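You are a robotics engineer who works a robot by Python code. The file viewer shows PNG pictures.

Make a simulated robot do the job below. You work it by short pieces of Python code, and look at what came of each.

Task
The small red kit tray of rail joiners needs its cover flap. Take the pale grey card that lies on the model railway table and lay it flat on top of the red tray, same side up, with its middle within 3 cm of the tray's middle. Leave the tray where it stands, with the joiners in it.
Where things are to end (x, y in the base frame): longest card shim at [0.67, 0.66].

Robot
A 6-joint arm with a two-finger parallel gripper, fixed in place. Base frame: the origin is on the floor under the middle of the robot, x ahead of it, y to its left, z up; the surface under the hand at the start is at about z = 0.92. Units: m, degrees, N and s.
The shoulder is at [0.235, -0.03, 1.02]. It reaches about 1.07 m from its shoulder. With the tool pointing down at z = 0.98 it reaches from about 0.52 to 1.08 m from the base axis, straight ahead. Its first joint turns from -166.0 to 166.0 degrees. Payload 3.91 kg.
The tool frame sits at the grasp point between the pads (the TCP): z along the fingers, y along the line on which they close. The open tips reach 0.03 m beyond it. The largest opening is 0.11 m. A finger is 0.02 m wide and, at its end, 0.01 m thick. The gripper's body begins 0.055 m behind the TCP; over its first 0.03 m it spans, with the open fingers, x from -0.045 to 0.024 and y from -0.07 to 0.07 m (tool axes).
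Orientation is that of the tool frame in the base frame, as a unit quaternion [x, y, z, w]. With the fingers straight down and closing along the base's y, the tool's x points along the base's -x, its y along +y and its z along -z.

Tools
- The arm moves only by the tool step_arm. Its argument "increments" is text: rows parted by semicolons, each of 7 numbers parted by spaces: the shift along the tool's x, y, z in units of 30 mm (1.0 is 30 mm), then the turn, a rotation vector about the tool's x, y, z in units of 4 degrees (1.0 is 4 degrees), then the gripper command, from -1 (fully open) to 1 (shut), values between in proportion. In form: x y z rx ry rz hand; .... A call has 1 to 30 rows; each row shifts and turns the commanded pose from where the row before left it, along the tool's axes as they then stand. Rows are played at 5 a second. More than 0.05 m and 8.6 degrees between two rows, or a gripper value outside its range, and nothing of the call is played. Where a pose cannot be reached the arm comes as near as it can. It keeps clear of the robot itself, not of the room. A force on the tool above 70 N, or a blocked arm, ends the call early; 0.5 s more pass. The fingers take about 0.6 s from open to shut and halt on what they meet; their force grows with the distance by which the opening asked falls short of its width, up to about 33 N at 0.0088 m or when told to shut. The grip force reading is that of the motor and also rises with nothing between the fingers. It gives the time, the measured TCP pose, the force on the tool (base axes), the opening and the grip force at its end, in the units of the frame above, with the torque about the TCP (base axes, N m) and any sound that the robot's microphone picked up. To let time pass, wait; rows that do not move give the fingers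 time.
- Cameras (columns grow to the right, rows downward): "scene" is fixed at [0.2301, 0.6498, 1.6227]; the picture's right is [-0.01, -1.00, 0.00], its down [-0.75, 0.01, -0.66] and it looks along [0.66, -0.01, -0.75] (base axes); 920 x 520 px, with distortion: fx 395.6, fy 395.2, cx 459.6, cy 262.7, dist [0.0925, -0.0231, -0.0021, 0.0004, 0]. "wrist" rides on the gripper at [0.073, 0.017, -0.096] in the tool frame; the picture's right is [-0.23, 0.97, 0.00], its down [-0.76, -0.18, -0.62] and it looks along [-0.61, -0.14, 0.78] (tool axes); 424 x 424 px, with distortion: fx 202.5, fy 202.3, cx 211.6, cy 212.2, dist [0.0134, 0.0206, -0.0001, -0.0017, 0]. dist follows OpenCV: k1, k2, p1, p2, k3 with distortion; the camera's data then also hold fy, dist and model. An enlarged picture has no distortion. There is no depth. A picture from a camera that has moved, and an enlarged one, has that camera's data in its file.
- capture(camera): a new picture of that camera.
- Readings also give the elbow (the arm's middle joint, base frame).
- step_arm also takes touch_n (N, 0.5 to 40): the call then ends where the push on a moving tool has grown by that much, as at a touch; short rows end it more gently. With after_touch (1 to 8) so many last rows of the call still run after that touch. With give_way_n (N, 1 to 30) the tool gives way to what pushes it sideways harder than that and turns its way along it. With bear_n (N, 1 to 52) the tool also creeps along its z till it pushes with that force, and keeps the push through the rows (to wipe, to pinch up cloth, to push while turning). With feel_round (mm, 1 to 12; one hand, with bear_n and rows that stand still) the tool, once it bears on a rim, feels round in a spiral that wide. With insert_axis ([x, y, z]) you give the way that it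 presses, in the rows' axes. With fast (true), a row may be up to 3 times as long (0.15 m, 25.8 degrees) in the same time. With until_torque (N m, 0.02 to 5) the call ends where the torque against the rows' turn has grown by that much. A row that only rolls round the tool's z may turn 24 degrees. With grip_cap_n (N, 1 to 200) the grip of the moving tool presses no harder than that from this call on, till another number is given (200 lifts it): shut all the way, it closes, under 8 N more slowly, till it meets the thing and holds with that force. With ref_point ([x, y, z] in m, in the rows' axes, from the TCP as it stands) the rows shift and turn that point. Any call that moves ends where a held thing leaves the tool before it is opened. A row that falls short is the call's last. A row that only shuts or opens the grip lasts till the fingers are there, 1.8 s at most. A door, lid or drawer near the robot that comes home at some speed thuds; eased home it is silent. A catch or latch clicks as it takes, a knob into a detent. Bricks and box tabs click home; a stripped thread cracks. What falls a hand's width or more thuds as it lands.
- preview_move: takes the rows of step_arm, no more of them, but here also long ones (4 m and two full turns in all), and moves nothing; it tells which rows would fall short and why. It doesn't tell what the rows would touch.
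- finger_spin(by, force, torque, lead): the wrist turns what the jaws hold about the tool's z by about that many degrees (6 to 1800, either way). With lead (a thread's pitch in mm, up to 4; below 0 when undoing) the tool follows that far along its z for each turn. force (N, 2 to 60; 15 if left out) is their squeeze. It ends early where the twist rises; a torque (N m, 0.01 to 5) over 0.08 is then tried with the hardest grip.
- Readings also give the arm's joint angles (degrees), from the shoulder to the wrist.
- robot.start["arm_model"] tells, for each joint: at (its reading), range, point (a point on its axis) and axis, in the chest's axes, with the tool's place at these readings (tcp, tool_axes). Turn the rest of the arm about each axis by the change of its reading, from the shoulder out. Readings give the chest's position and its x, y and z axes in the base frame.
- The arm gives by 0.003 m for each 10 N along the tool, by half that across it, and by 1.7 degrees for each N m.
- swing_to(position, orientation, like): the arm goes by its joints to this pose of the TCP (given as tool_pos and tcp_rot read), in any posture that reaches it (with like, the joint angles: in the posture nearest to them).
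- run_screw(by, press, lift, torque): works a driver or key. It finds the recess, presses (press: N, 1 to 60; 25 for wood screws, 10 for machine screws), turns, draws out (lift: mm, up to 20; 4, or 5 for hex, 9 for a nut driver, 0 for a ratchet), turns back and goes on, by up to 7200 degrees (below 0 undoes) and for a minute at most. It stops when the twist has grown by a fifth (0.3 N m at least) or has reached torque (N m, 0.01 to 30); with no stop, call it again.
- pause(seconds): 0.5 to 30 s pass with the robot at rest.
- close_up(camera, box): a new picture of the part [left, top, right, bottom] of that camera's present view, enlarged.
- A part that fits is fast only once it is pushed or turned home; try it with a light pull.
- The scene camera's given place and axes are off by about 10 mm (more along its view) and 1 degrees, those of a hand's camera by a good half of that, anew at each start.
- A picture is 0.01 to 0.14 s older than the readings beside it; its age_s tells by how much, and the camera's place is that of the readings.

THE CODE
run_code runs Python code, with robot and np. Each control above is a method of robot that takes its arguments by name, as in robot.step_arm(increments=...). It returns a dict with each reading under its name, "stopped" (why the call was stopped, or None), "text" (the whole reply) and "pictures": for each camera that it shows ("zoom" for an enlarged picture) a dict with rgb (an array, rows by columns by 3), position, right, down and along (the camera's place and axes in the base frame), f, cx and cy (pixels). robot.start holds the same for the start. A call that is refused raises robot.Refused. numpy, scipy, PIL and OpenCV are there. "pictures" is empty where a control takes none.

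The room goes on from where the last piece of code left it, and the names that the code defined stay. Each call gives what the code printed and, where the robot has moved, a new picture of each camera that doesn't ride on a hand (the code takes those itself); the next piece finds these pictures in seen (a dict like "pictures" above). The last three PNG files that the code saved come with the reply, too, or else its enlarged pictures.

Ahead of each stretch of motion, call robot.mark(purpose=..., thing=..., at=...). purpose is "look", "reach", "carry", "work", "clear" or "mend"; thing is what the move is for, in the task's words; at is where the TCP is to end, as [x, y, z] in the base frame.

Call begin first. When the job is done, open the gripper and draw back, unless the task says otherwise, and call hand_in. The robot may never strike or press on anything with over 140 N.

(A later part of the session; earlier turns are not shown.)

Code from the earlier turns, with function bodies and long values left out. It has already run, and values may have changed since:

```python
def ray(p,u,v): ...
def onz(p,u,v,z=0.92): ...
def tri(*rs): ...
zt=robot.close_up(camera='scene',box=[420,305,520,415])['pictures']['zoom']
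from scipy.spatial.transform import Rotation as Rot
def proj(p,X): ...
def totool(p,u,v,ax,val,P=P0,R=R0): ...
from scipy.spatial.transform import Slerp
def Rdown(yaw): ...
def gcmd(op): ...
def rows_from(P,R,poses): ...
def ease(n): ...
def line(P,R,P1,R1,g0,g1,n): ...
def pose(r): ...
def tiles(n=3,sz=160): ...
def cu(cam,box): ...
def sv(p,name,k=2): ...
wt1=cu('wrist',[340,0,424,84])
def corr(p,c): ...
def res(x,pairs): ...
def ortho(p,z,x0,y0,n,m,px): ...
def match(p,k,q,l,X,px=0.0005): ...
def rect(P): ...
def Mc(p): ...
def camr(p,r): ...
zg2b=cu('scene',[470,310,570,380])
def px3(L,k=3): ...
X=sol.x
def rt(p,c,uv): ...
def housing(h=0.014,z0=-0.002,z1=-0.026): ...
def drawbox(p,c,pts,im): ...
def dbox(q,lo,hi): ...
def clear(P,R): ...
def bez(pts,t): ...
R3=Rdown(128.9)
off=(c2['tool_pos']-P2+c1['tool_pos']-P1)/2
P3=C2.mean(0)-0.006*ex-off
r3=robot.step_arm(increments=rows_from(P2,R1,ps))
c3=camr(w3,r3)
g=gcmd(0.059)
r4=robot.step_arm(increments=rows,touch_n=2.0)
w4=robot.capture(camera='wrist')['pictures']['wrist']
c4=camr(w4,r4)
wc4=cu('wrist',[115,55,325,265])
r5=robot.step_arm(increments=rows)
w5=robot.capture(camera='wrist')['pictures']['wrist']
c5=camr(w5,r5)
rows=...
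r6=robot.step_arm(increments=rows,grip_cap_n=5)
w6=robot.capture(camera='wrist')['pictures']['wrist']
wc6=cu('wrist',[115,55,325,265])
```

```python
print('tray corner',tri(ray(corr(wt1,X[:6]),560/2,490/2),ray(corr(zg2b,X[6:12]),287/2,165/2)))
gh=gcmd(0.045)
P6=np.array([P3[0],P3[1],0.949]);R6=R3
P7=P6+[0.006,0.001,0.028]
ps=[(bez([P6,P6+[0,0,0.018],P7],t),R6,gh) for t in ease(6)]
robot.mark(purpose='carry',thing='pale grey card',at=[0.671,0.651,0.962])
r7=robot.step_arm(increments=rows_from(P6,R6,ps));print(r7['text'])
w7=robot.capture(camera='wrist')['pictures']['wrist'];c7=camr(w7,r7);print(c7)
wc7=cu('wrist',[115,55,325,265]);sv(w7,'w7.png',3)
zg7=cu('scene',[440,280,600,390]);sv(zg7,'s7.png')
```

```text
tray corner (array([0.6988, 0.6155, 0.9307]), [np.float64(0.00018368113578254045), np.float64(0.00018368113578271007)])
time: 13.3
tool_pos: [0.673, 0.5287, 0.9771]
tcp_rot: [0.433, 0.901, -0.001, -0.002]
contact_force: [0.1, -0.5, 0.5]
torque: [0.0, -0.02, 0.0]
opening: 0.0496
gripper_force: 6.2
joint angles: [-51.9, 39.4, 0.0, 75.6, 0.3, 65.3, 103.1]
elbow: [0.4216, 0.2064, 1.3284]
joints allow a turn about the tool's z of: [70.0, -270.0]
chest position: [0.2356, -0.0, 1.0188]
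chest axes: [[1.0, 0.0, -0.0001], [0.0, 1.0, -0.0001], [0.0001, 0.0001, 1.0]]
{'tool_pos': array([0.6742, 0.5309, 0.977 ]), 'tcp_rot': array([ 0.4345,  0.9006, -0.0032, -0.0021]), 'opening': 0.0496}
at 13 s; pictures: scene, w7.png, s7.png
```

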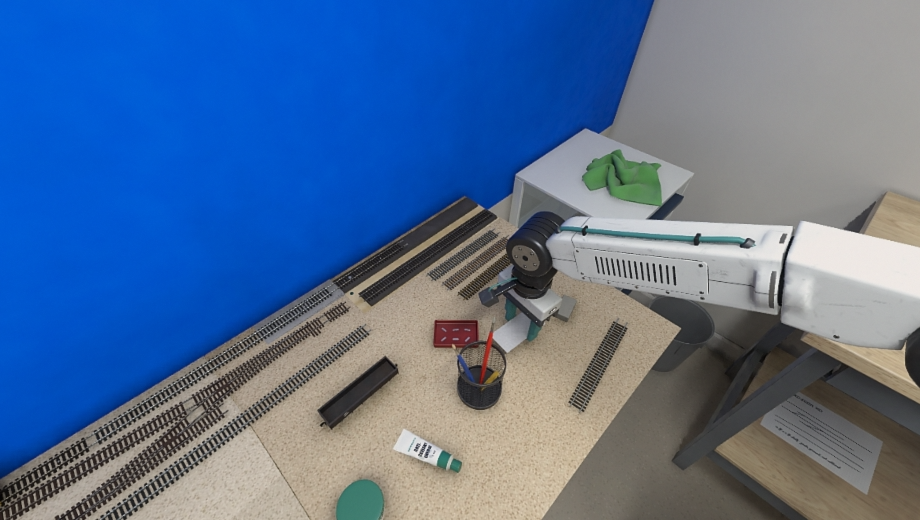

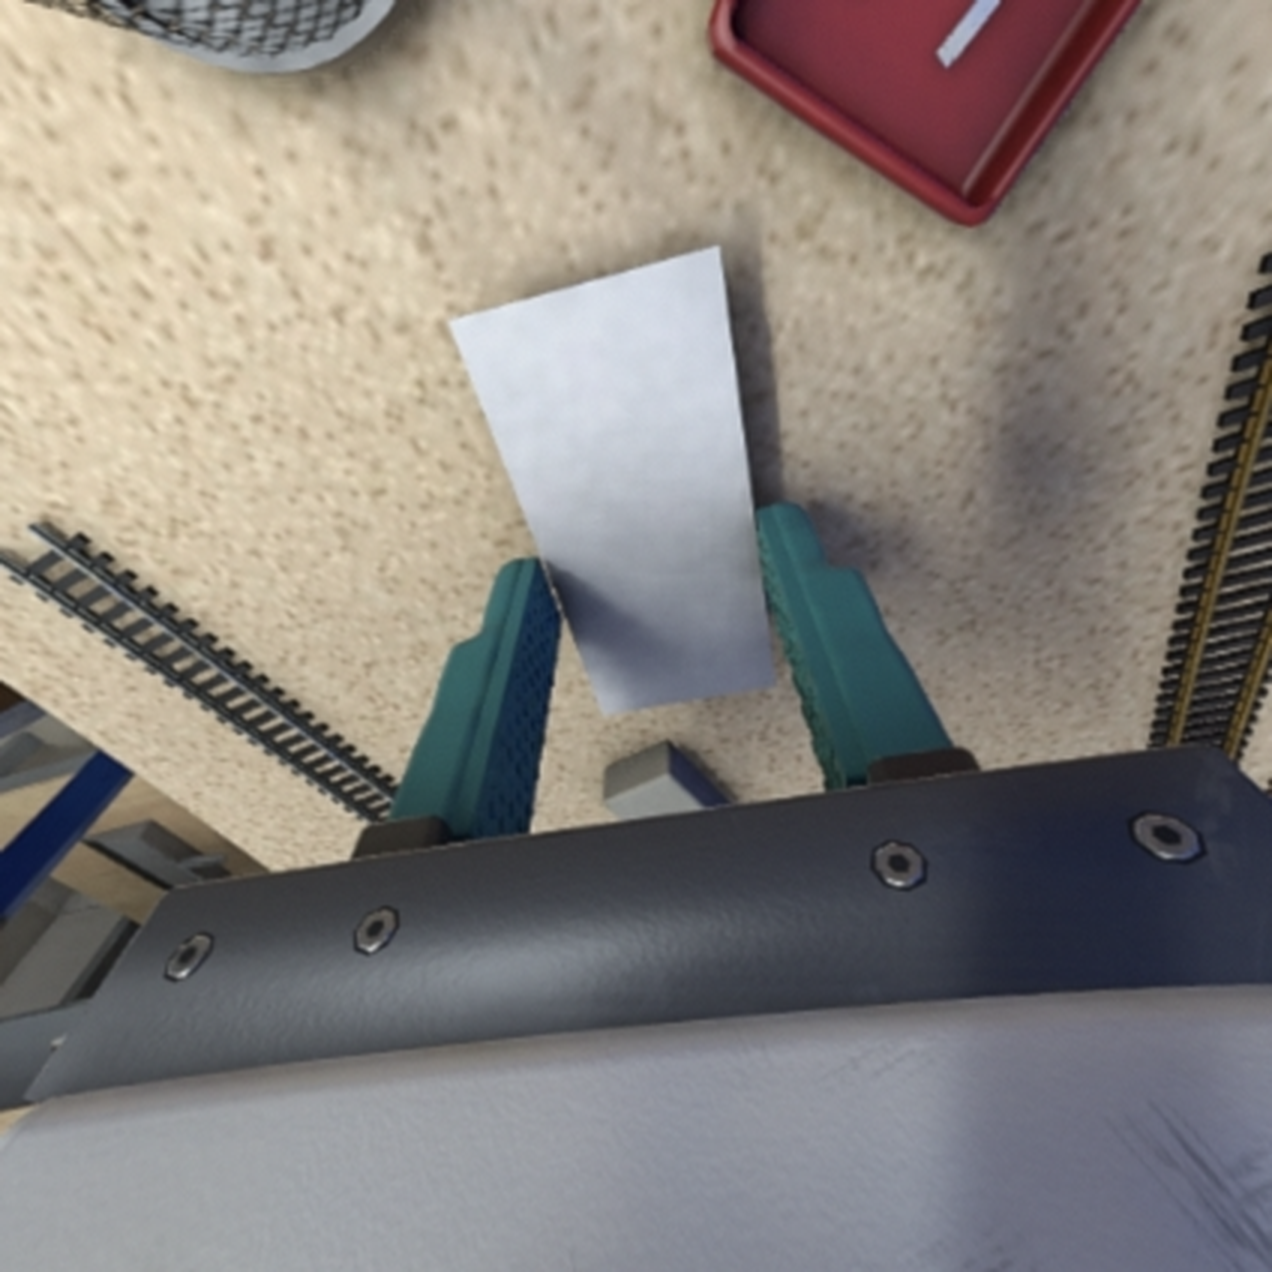

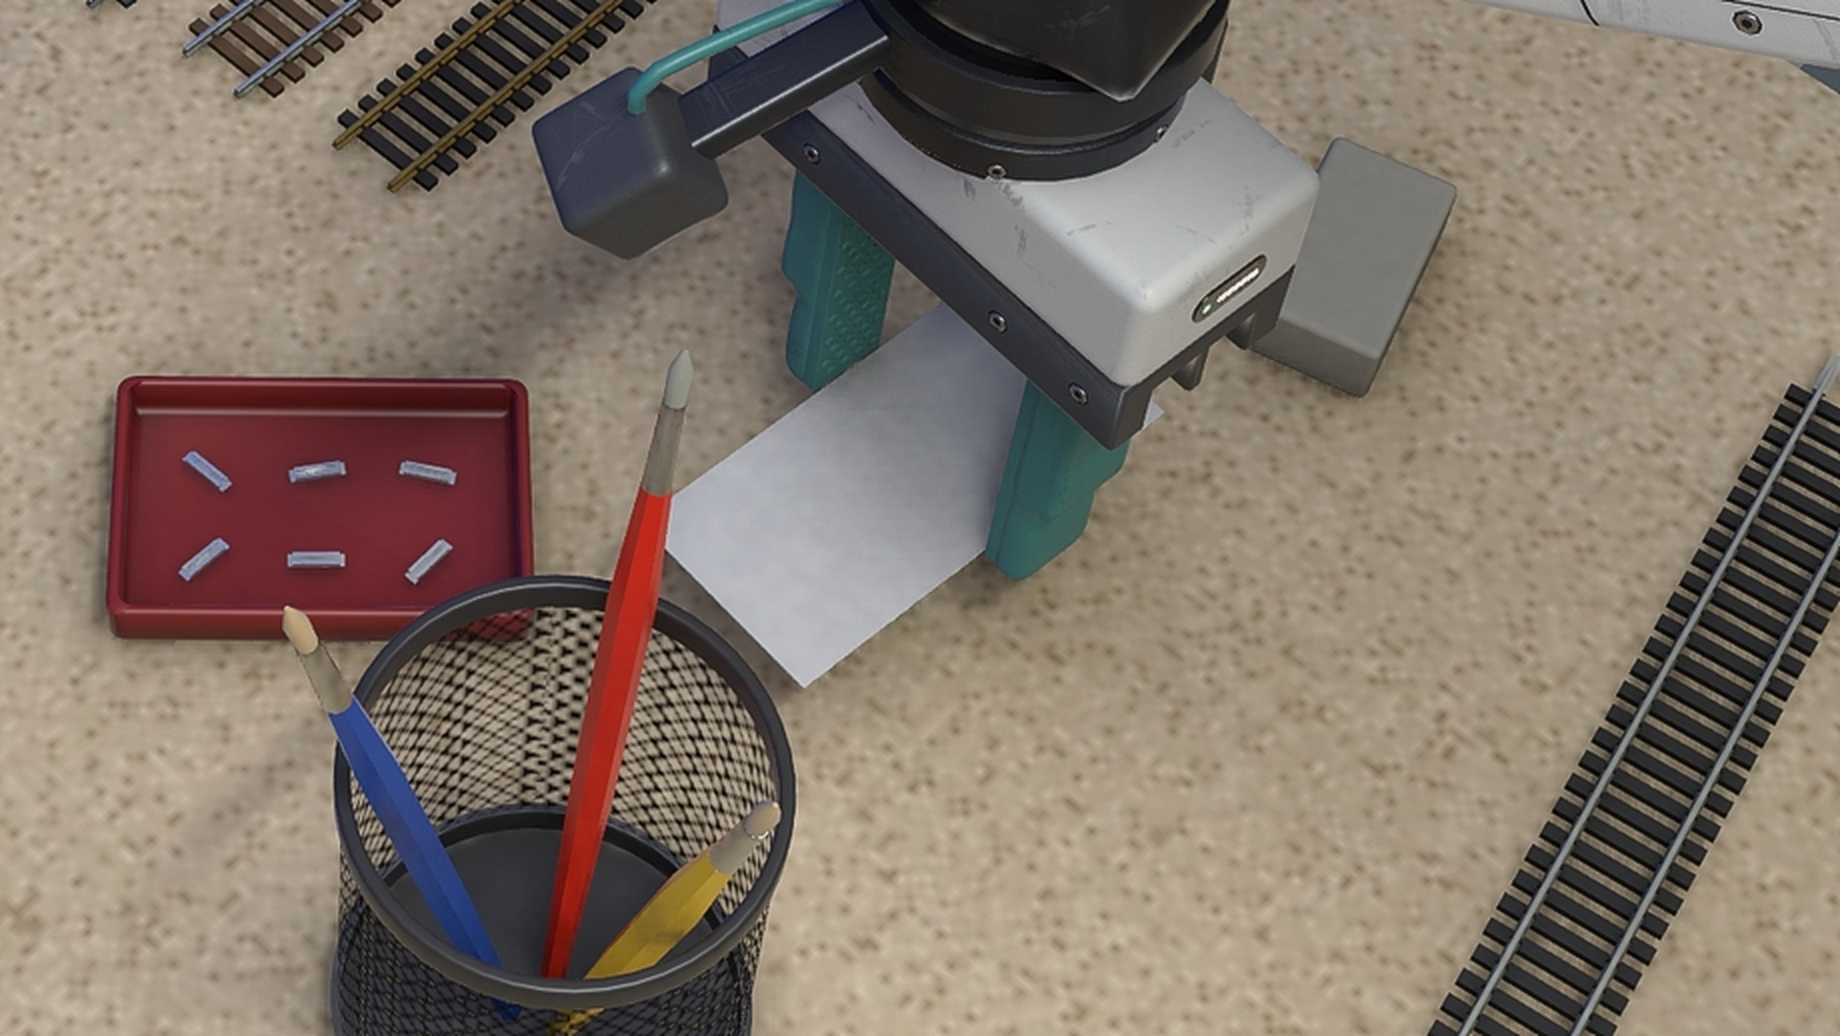

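```python
rect(np.array([totool(corr(w7,X[:6]),*a,2,0.03,*pose(c7)) for a in px3([(720,246),(449,321),(605,715),(774,686)])]))
print([onz(corr(w7,X[:6]),*a,0.931) for a in px3([(703,40),(976,232)])])
R8=Rdown(89.6)
P8=np.array([0.6715,0.6585,0])-0.0075*R8.apply([1,0,0])-off;P8[2]=0.9665
ctrl=[P7,[0.705,0.56,0.983],[0.71,0.645,0.983],P8]
sl=Slerp([0,1],Rot.concatenate([R6,R8]))
ps=[(bez(ctrl,t),sl(t),gh) for t in ease(15)]
cl=np.array([clear(p+off,r) for p,r,g_ in ps]);print(cl.min(1))
assert cl.min()>0.011
rows=rows_from(P7,R6,ps);pv=robot.preview_move(increments=rows)['text'];print(pv);assert 'every row' in pv
r8=robot.step_arm(increments=rows);print(r8['text'])
w8=robot.capture(camera='wrist')['pictures']['wrist'];c8=camr(w8,r8);print(c8)
wc8=cu('wrist',[115,55,325,265]);sv(wc8,'w8.png',3)
zg8=cu('scene',[400,285,520,375]);sv(zg8,'s8.png')
```

```text
[0.0075 0.0002 0.03  ] [(0.0494, -90.0), (0.1045, 179.7), (0.0482, 89.8), (0.1044, 0.4)]
[array([0.6424, 0.6145, 0.931 ]), array([0.701 , 0.6139, 0.931 ])]
[0.0211 0.0277 0.0366 0.0366 0.0304 0.0316 0.0318 0.0357 0.0381 0.0359
 0.0304 0.0234 0.0177 0.0142 0.013 ]
every row is in reach
time: 16.7
tool_pos: [0.6703, 0.6502, 0.9665]
tcp_rot: [0.708, 0.706, -0.003, 0.0]
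contact_force: [0.1, -0.6, 0.1]
torque: [-0.03, 0.01, 0.03]
opening: 0.0496
gripper_force: 6.4
joint angles: [-57.3, 56.1, 0.0, 46.5, 0.2, 77.8, 147.4]
elbow: [0.4395, 0.2895, 1.2252]
joints allow a turn about the tool's z of: [20.0, -320.0]
chest position: [0.2356, 0.0001, 1.0188]
chest axes: [[1.0, 0.0, -0.0001], [0.0, 1.0, -0.0002], [0.0001, 0.0002, 1.0]]
{'tool_pos': array([0.671 , 0.6502, 0.9657]), 'tcp_rot': array([ 0.7087,  0.7055, -0.0052,  0.0002]), 'opening': 0.0496}
at 17 s; pictures: scene, w8.png, s8.png
```

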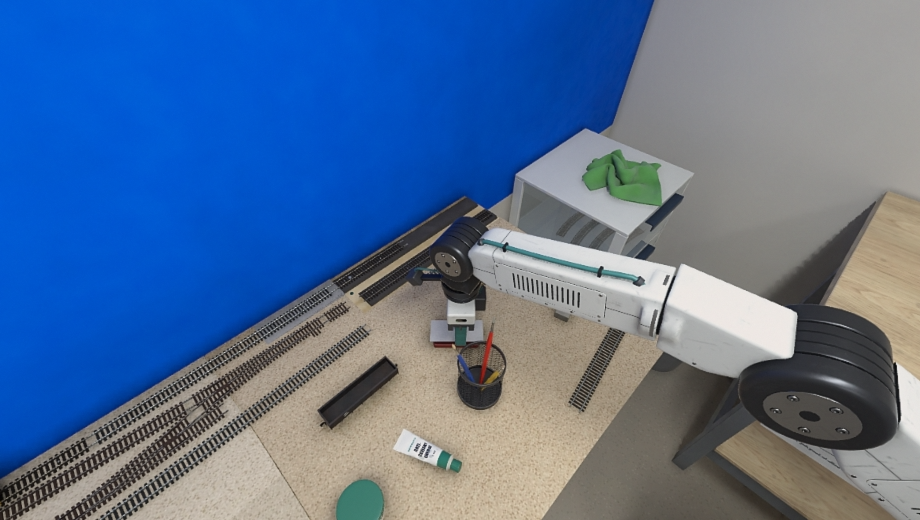

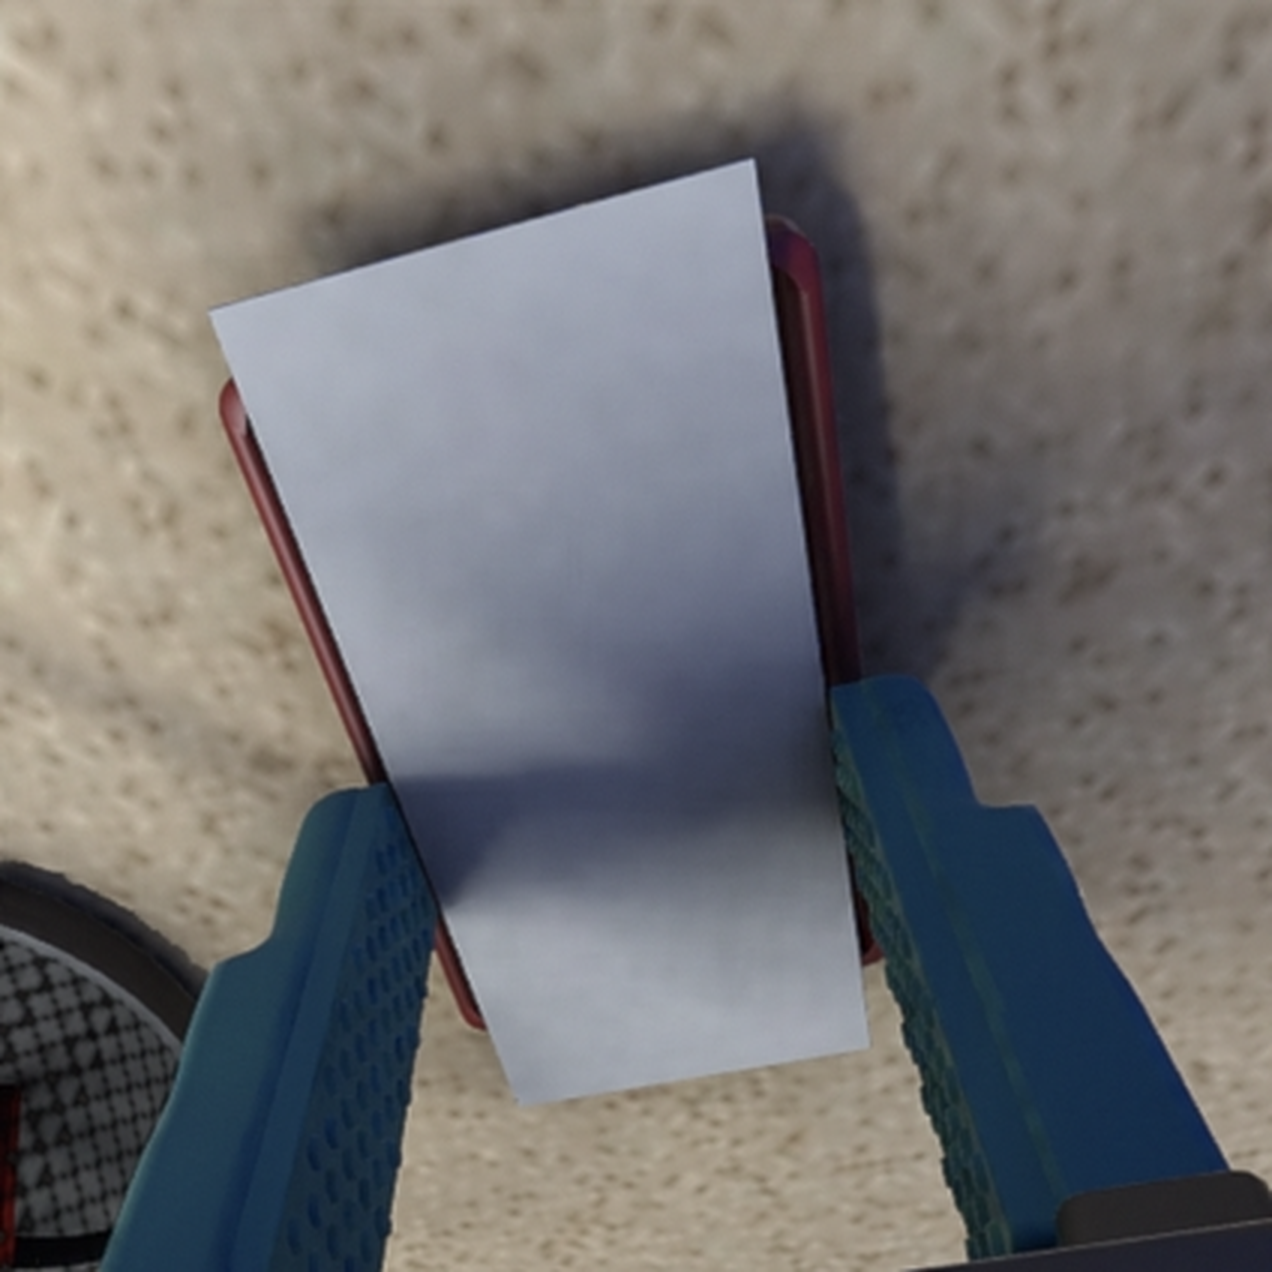

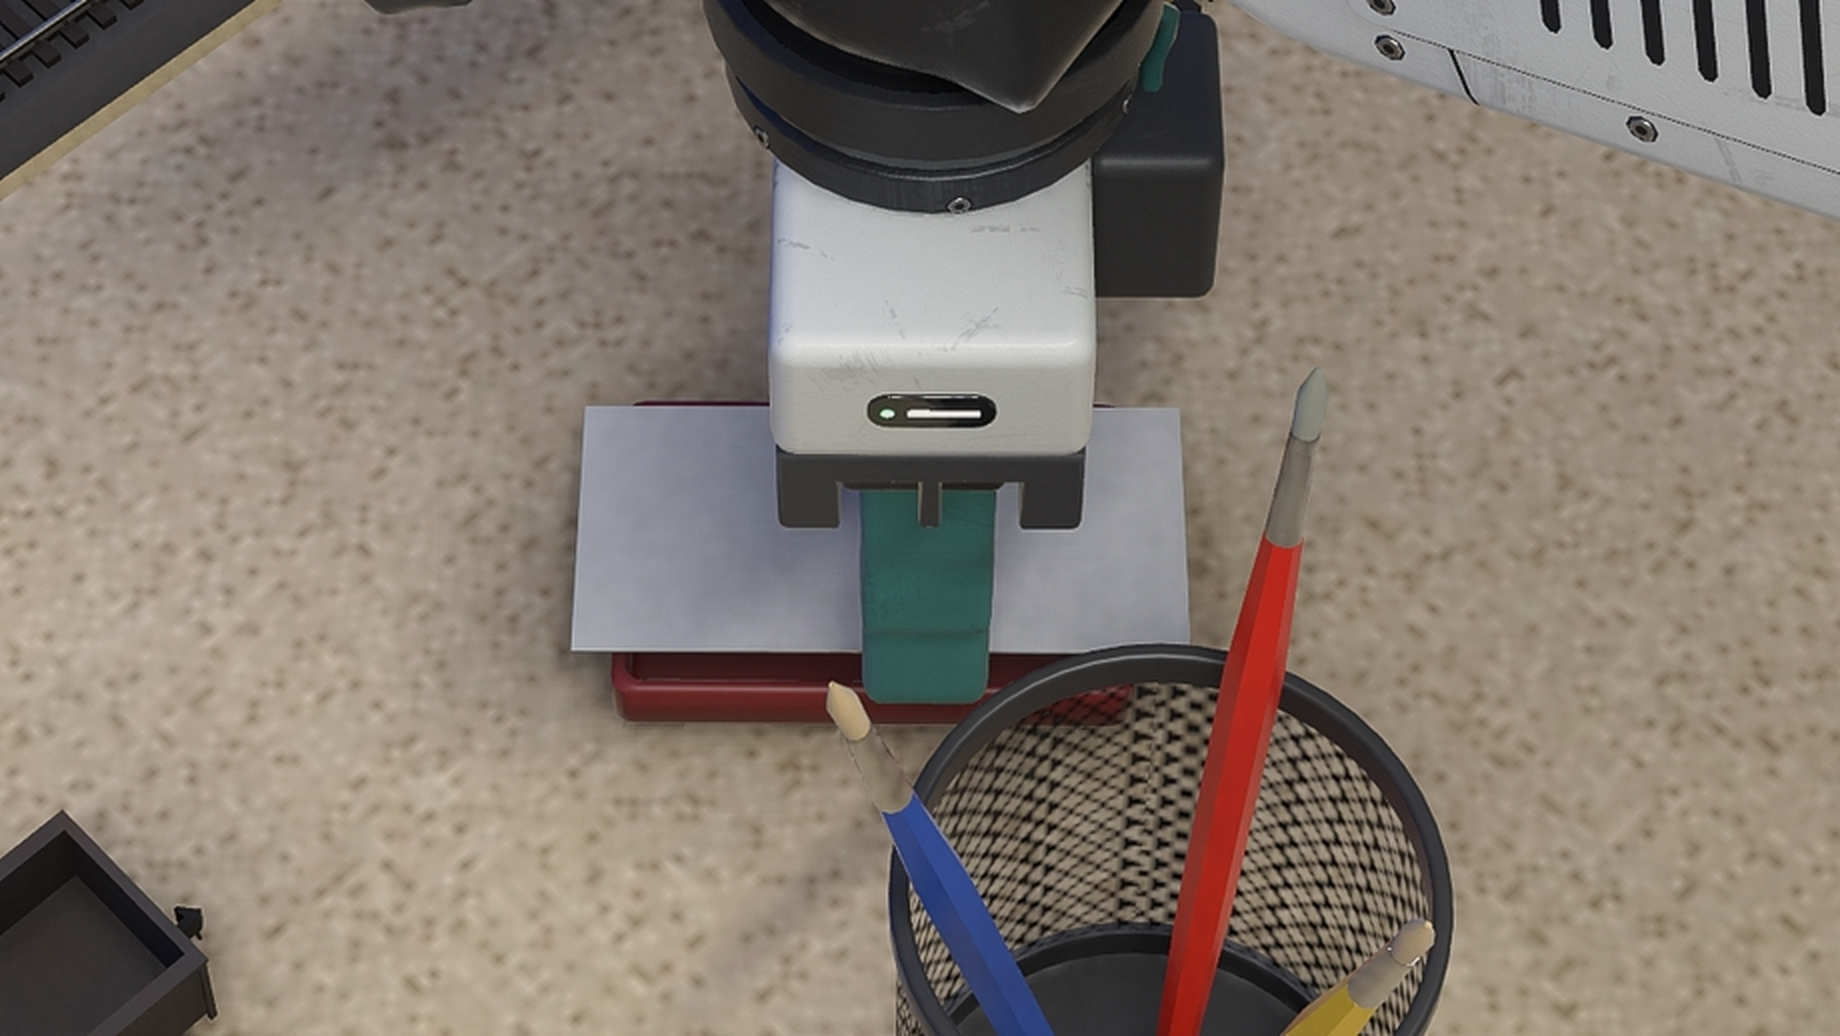

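```python
rows='; '.join('%.5f 0 %.5f 0 0 0 %.5f'%(dx/30,d/30,gh) for dx,d in [(0.7,1.2),(0.6,1.2),(0,1.0),(0,0.6)]+[(0,0.5)]*8)
r9=robot.step_arm(increments=rows,touch_n=1.8);print(r9['text'])
w9=robot.capture(camera='wrist')['pictures']['wrist'];c9=camr(w9,r9);print(c9)
wc9=cu('wrist',[115,55,325,265]);sv(wc9,'w9.png',2)
zg9=cu('scene',[400,285,520,375]);sv(zg9,'s9.png')
```

```text
time: 18.7
tool_pos: [0.6712, 0.6507, 0.9617]
tcp_rot: [0.708, 0.707, -0.002, 0.0]
contact_force: [-0.4, -0.4, 0.8]
torque: [0.01, 0.01, 0.02]
opening: 0.0496
gripper_force: 6.1
joint angles: [-57.3, 56.4, 0.0, 46.5, 0.1, 77.4, 147.4]
elbow: [0.4413, 0.2893, 1.2207]
joints allow a turn about the tool's z of: [20.0, -320.0]
chest position: [0.2356, -0.0, 1.0188]
chest axes: [[1.0, 0.0, -0.0001], [0.0, 1.0, -0.0001], [0.0001, 0.0001, 1.0]]
stopped in row 7: the force on the tool changed by as much as was asked; the commanded pose now lies on the row's line, as far along as the tool got
{'tool_pos': array([0.6721, 0.6501, 0.9614]), 'tcp_rot': array([ 0.7088,  0.7054, -0.0037, -0.0007]), 'opening': 0.0496}
at 19 s; pictures: scene, w9.png, s9.png
```

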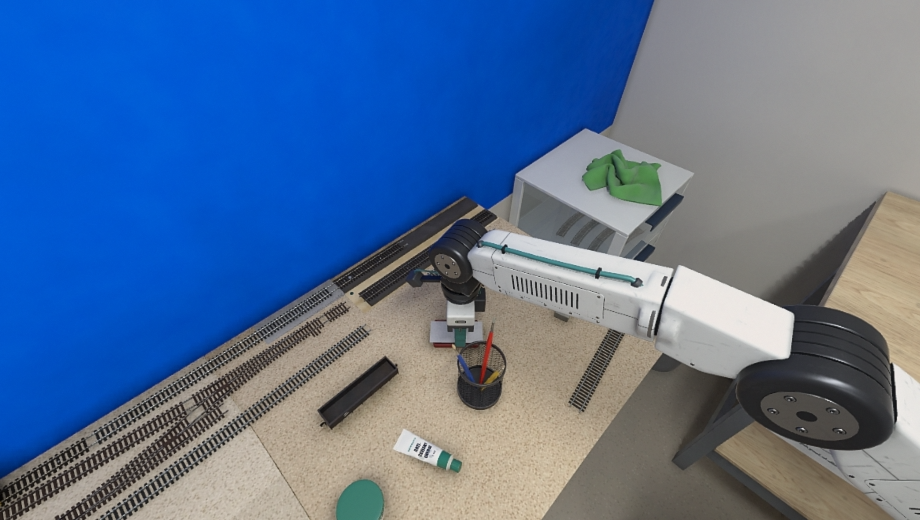

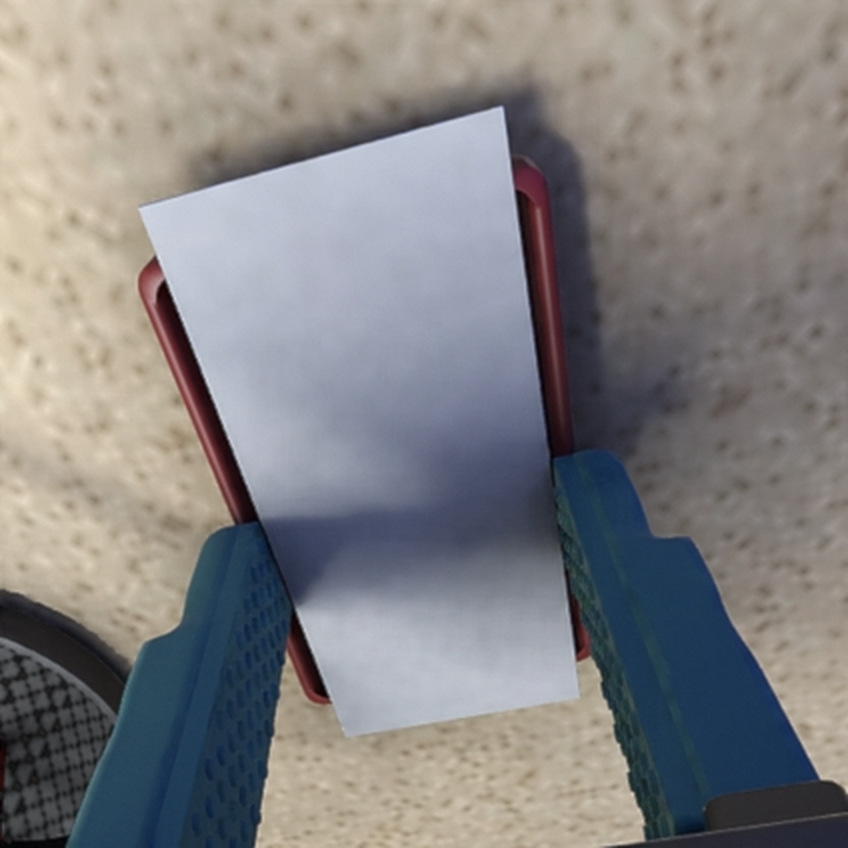

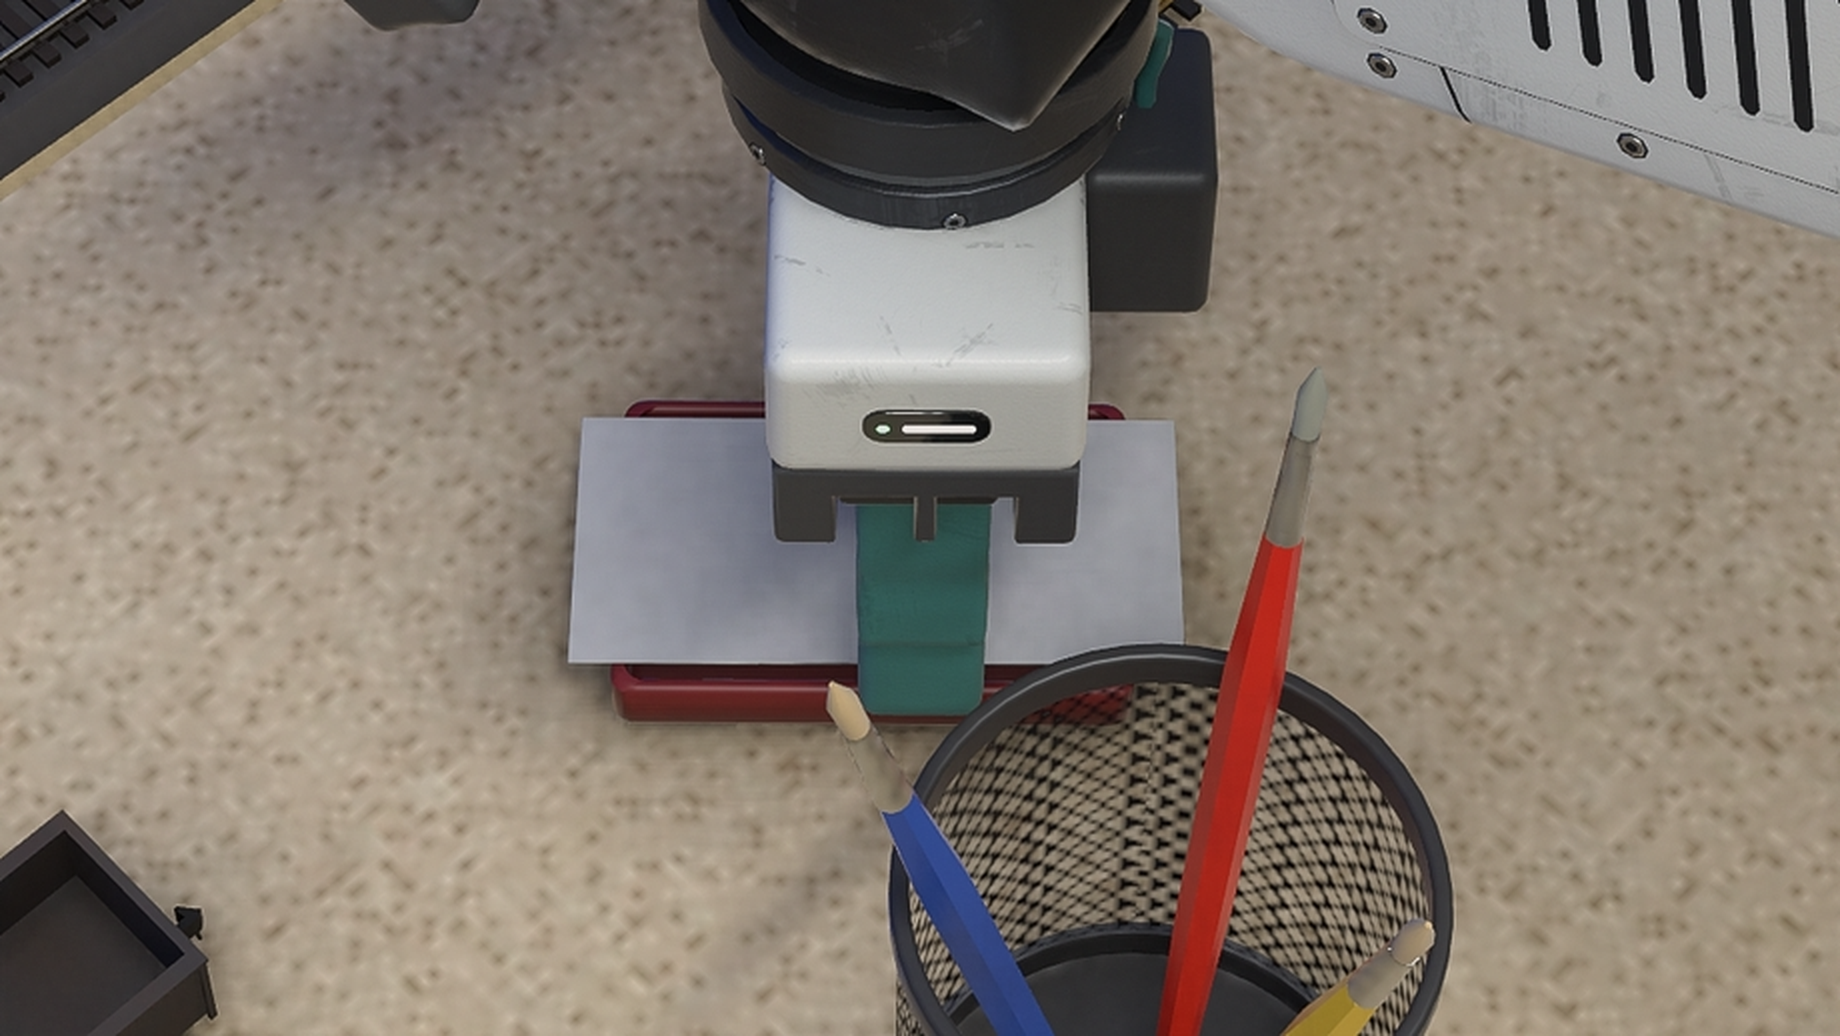

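```python
P9=np.array([0.6712,0.6507,0.962]);P10=P9+[0,0,0.10]
up=rows_from(P9,R8,line(P9,R8,P10,R8,gcmd(0.066),gcmd(0.085),8))
pv=robot.preview_move(increments=up)['text'];print(pv);assert 'every row' in pv
robot.mark(purpose='clear',thing='pale grey card',at=P10.tolist())
rows='; '.join('0 0 %.5f 0 0 0 %.5f'%(d/30,gcmd(o)) for d,o in [(-0.5,0.054),(0,0.060),(0,0.066)])
ra=robot.step_arm(increments=rows);print(ra['opening'],ra['contact_force'],ra['stopped'])
assert ra['opening']>0.058
r10=robot.step_arm(increments=up);print(r10['text'])
w10=robot.capture(camera='wrist')['pictures']['wrist']
wc10=cu('wrist',[140,70,300,230]);sv(wc10,'w10.png',3)
zg10=cu('scene',[400,285,520,375]);sv(zg10,'s10.png')
zt10=cu('scene',[420,305,520,415]);sv(np.vstack([zt['rgb'],zt10['rgb']]),'cmp.png',1)
```

```text
every row is in reach
0.0655 [0.4, -0.4, -0.4] None
time: 21.9
tool_pos: [0.6722, 0.6505, 1.0616]
tcp_rot: [0.708, 0.706, -0.003, -0.001]
contact_force: [0.2, 1.3, 0.2]
torque: [0.02, 0.02, 0.01]
opening: 0.0847
gripper_force: 0.1
joint angles: [-57.3, 56.2, 0.0, 33.8, 0.1, 90.4, 147.4]
elbow: [0.4418, 0.2876, 1.224]
joints allow a turn about the tool's z of: [20.0, -320.0]
chest position: [0.2356, 0.0001, 1.0188]
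chest axes: [[1.0, 0.0, -0.0001], [0.0, 1.0, -0.0001], [0.0001, 0.0001, 1.0]]
at 22 s; pictures: scene, w10.png, s10.png, cmp.png
```

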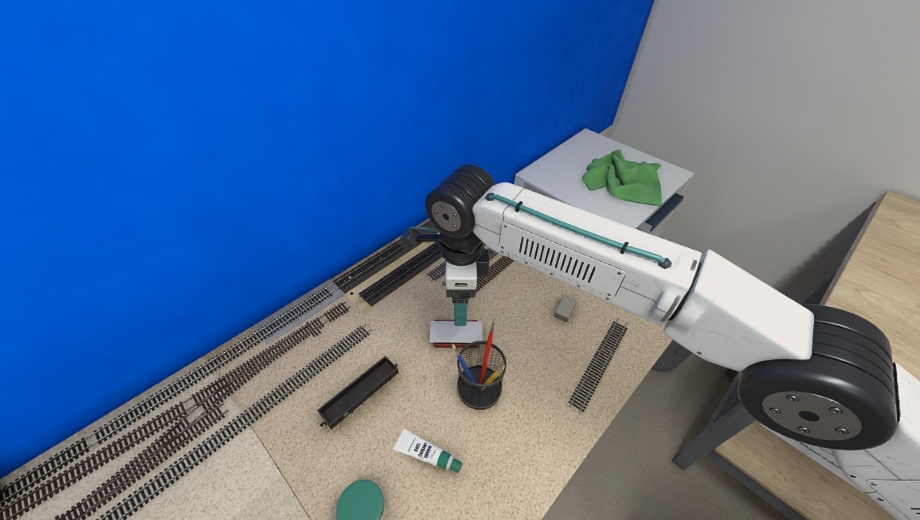

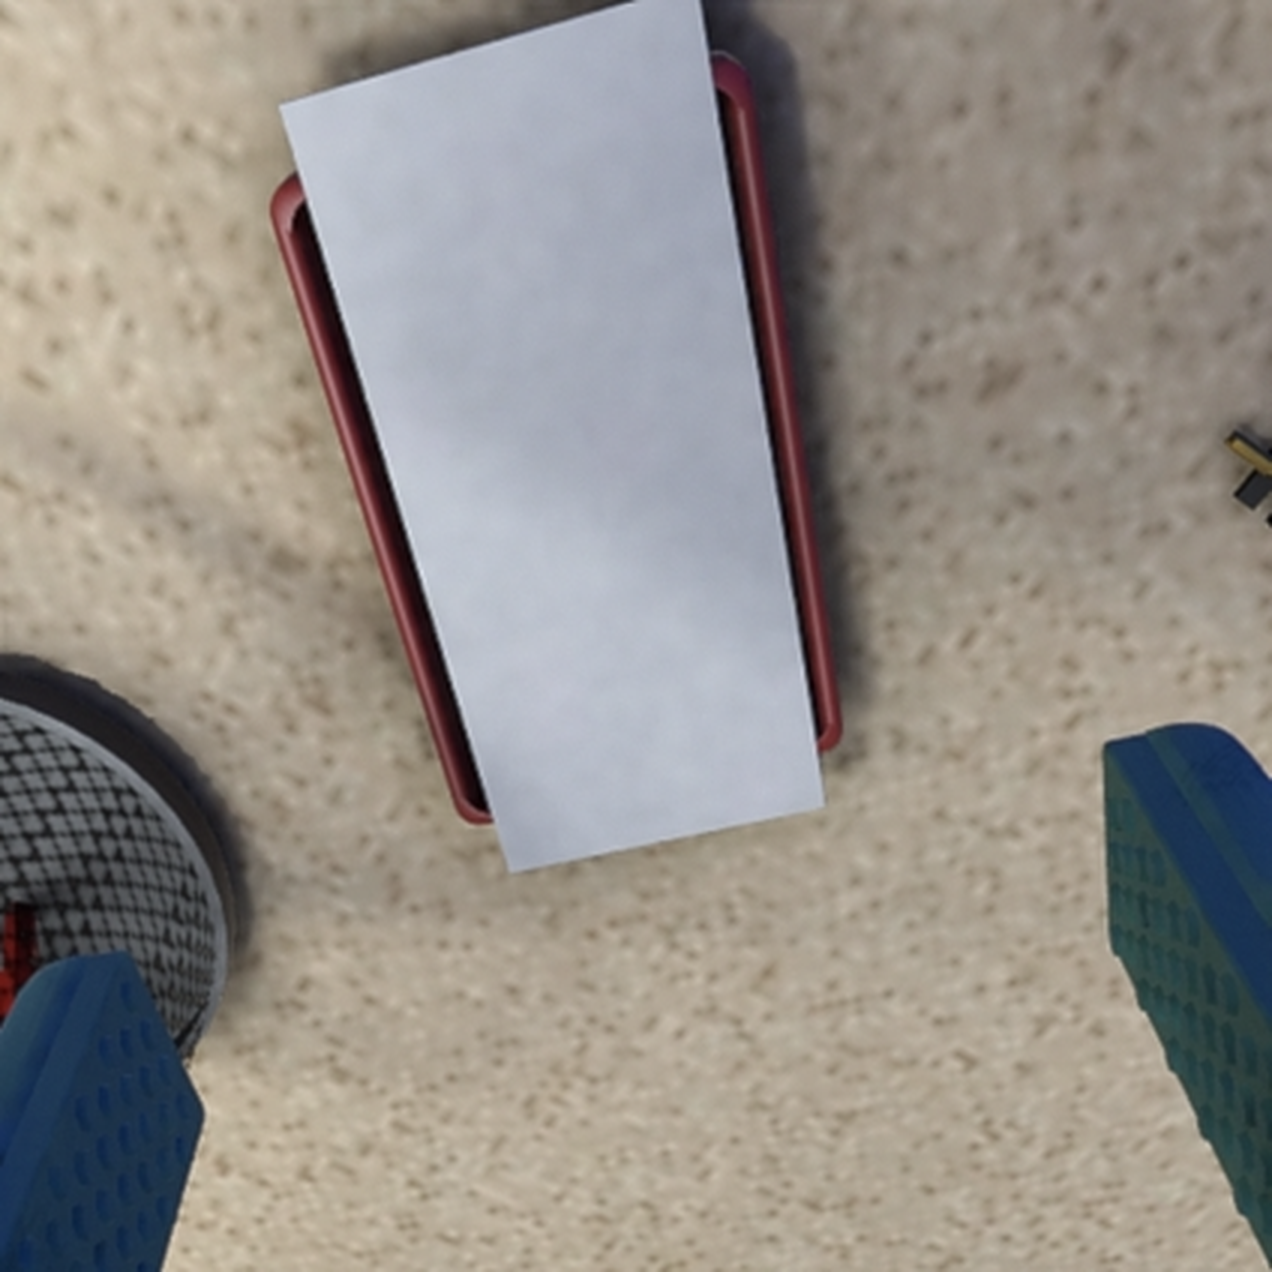

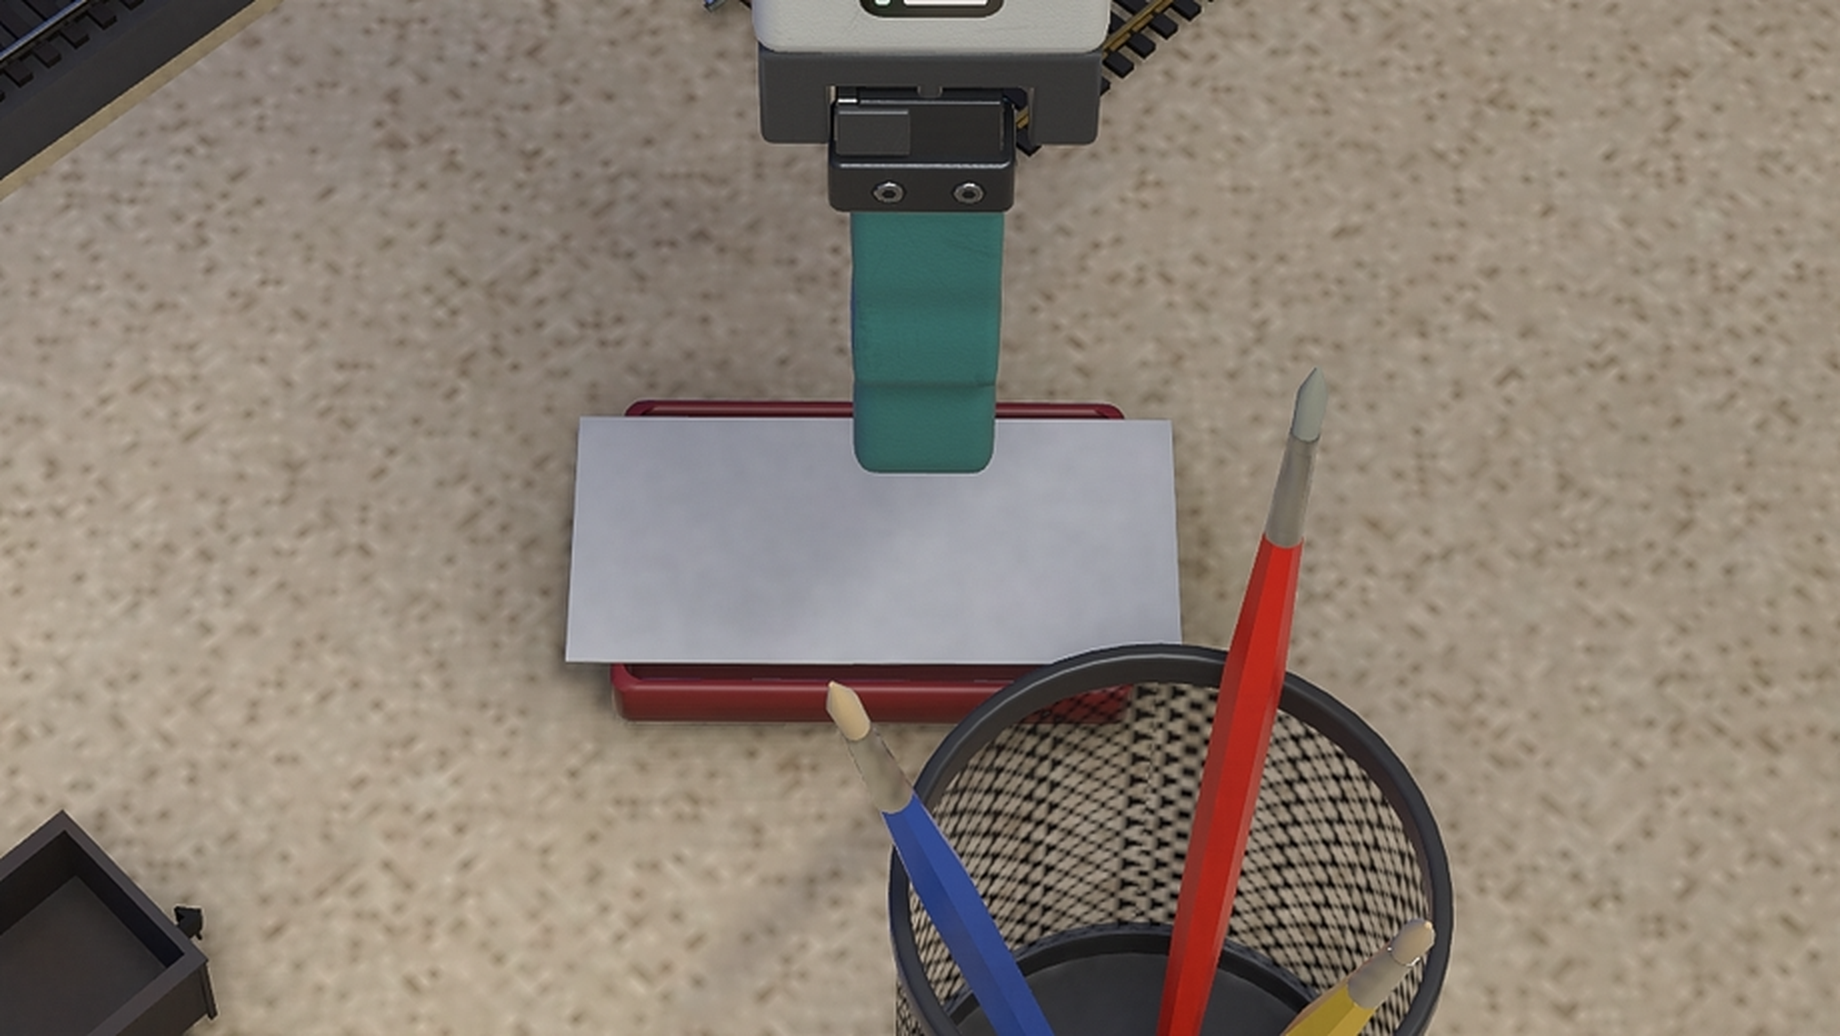

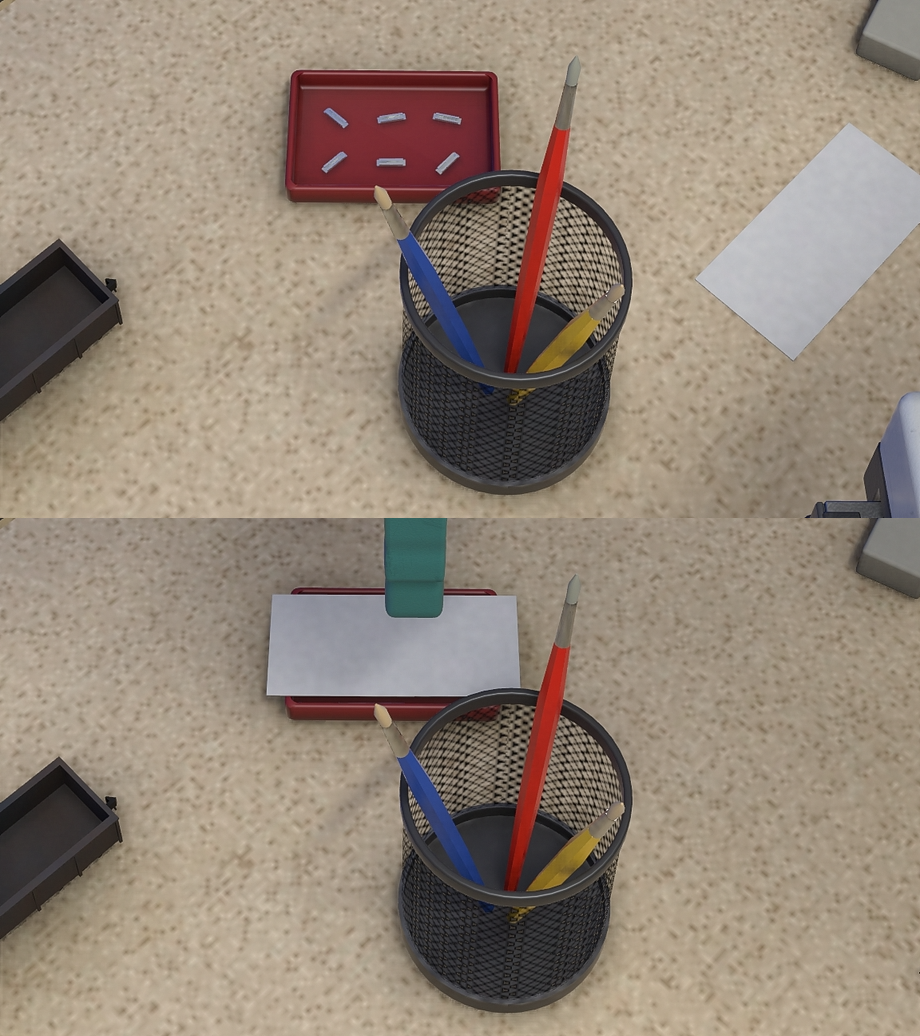

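```python
q=corr(zg10,X[6:12])
cc=np.mean([onz(q,*a,0.931) for a in px3([(566,661),(1171,421)],2)],0)
tc=np.mean([onz(corr(zt,X[6:12]),*a,0.931) for a in [(291,70),(497,72),(501,190),(286,189)]],0)
print(cc,tc,np.linalg.norm(cc-tc))
for a,b in [((566,661),(279,106)),((1171,421),(825,806))]:
    print(tri(ray(q,*px3([a],2)[0]),ray(corr(wc10,X[:6]),*px3([b])[0])))
```

```text
[0.6727 0.6585 0.931 ] [0.6716 0.6585 0.931 ] 0.00113108105405284
(array([0.6472, 0.7105, 0.9331]), [np.float64(0.0007453843223953282), np.float64(0.0007453843223956339)])
(array([0.6961, 0.6055, 0.9332]), [np.float64(0.0005667944795868364), np.float64(0.000566794479586908)])
at 22 s; pictures: none, as the robot has not moved
```

Request:
hand_in()

```text
Handed in.
```

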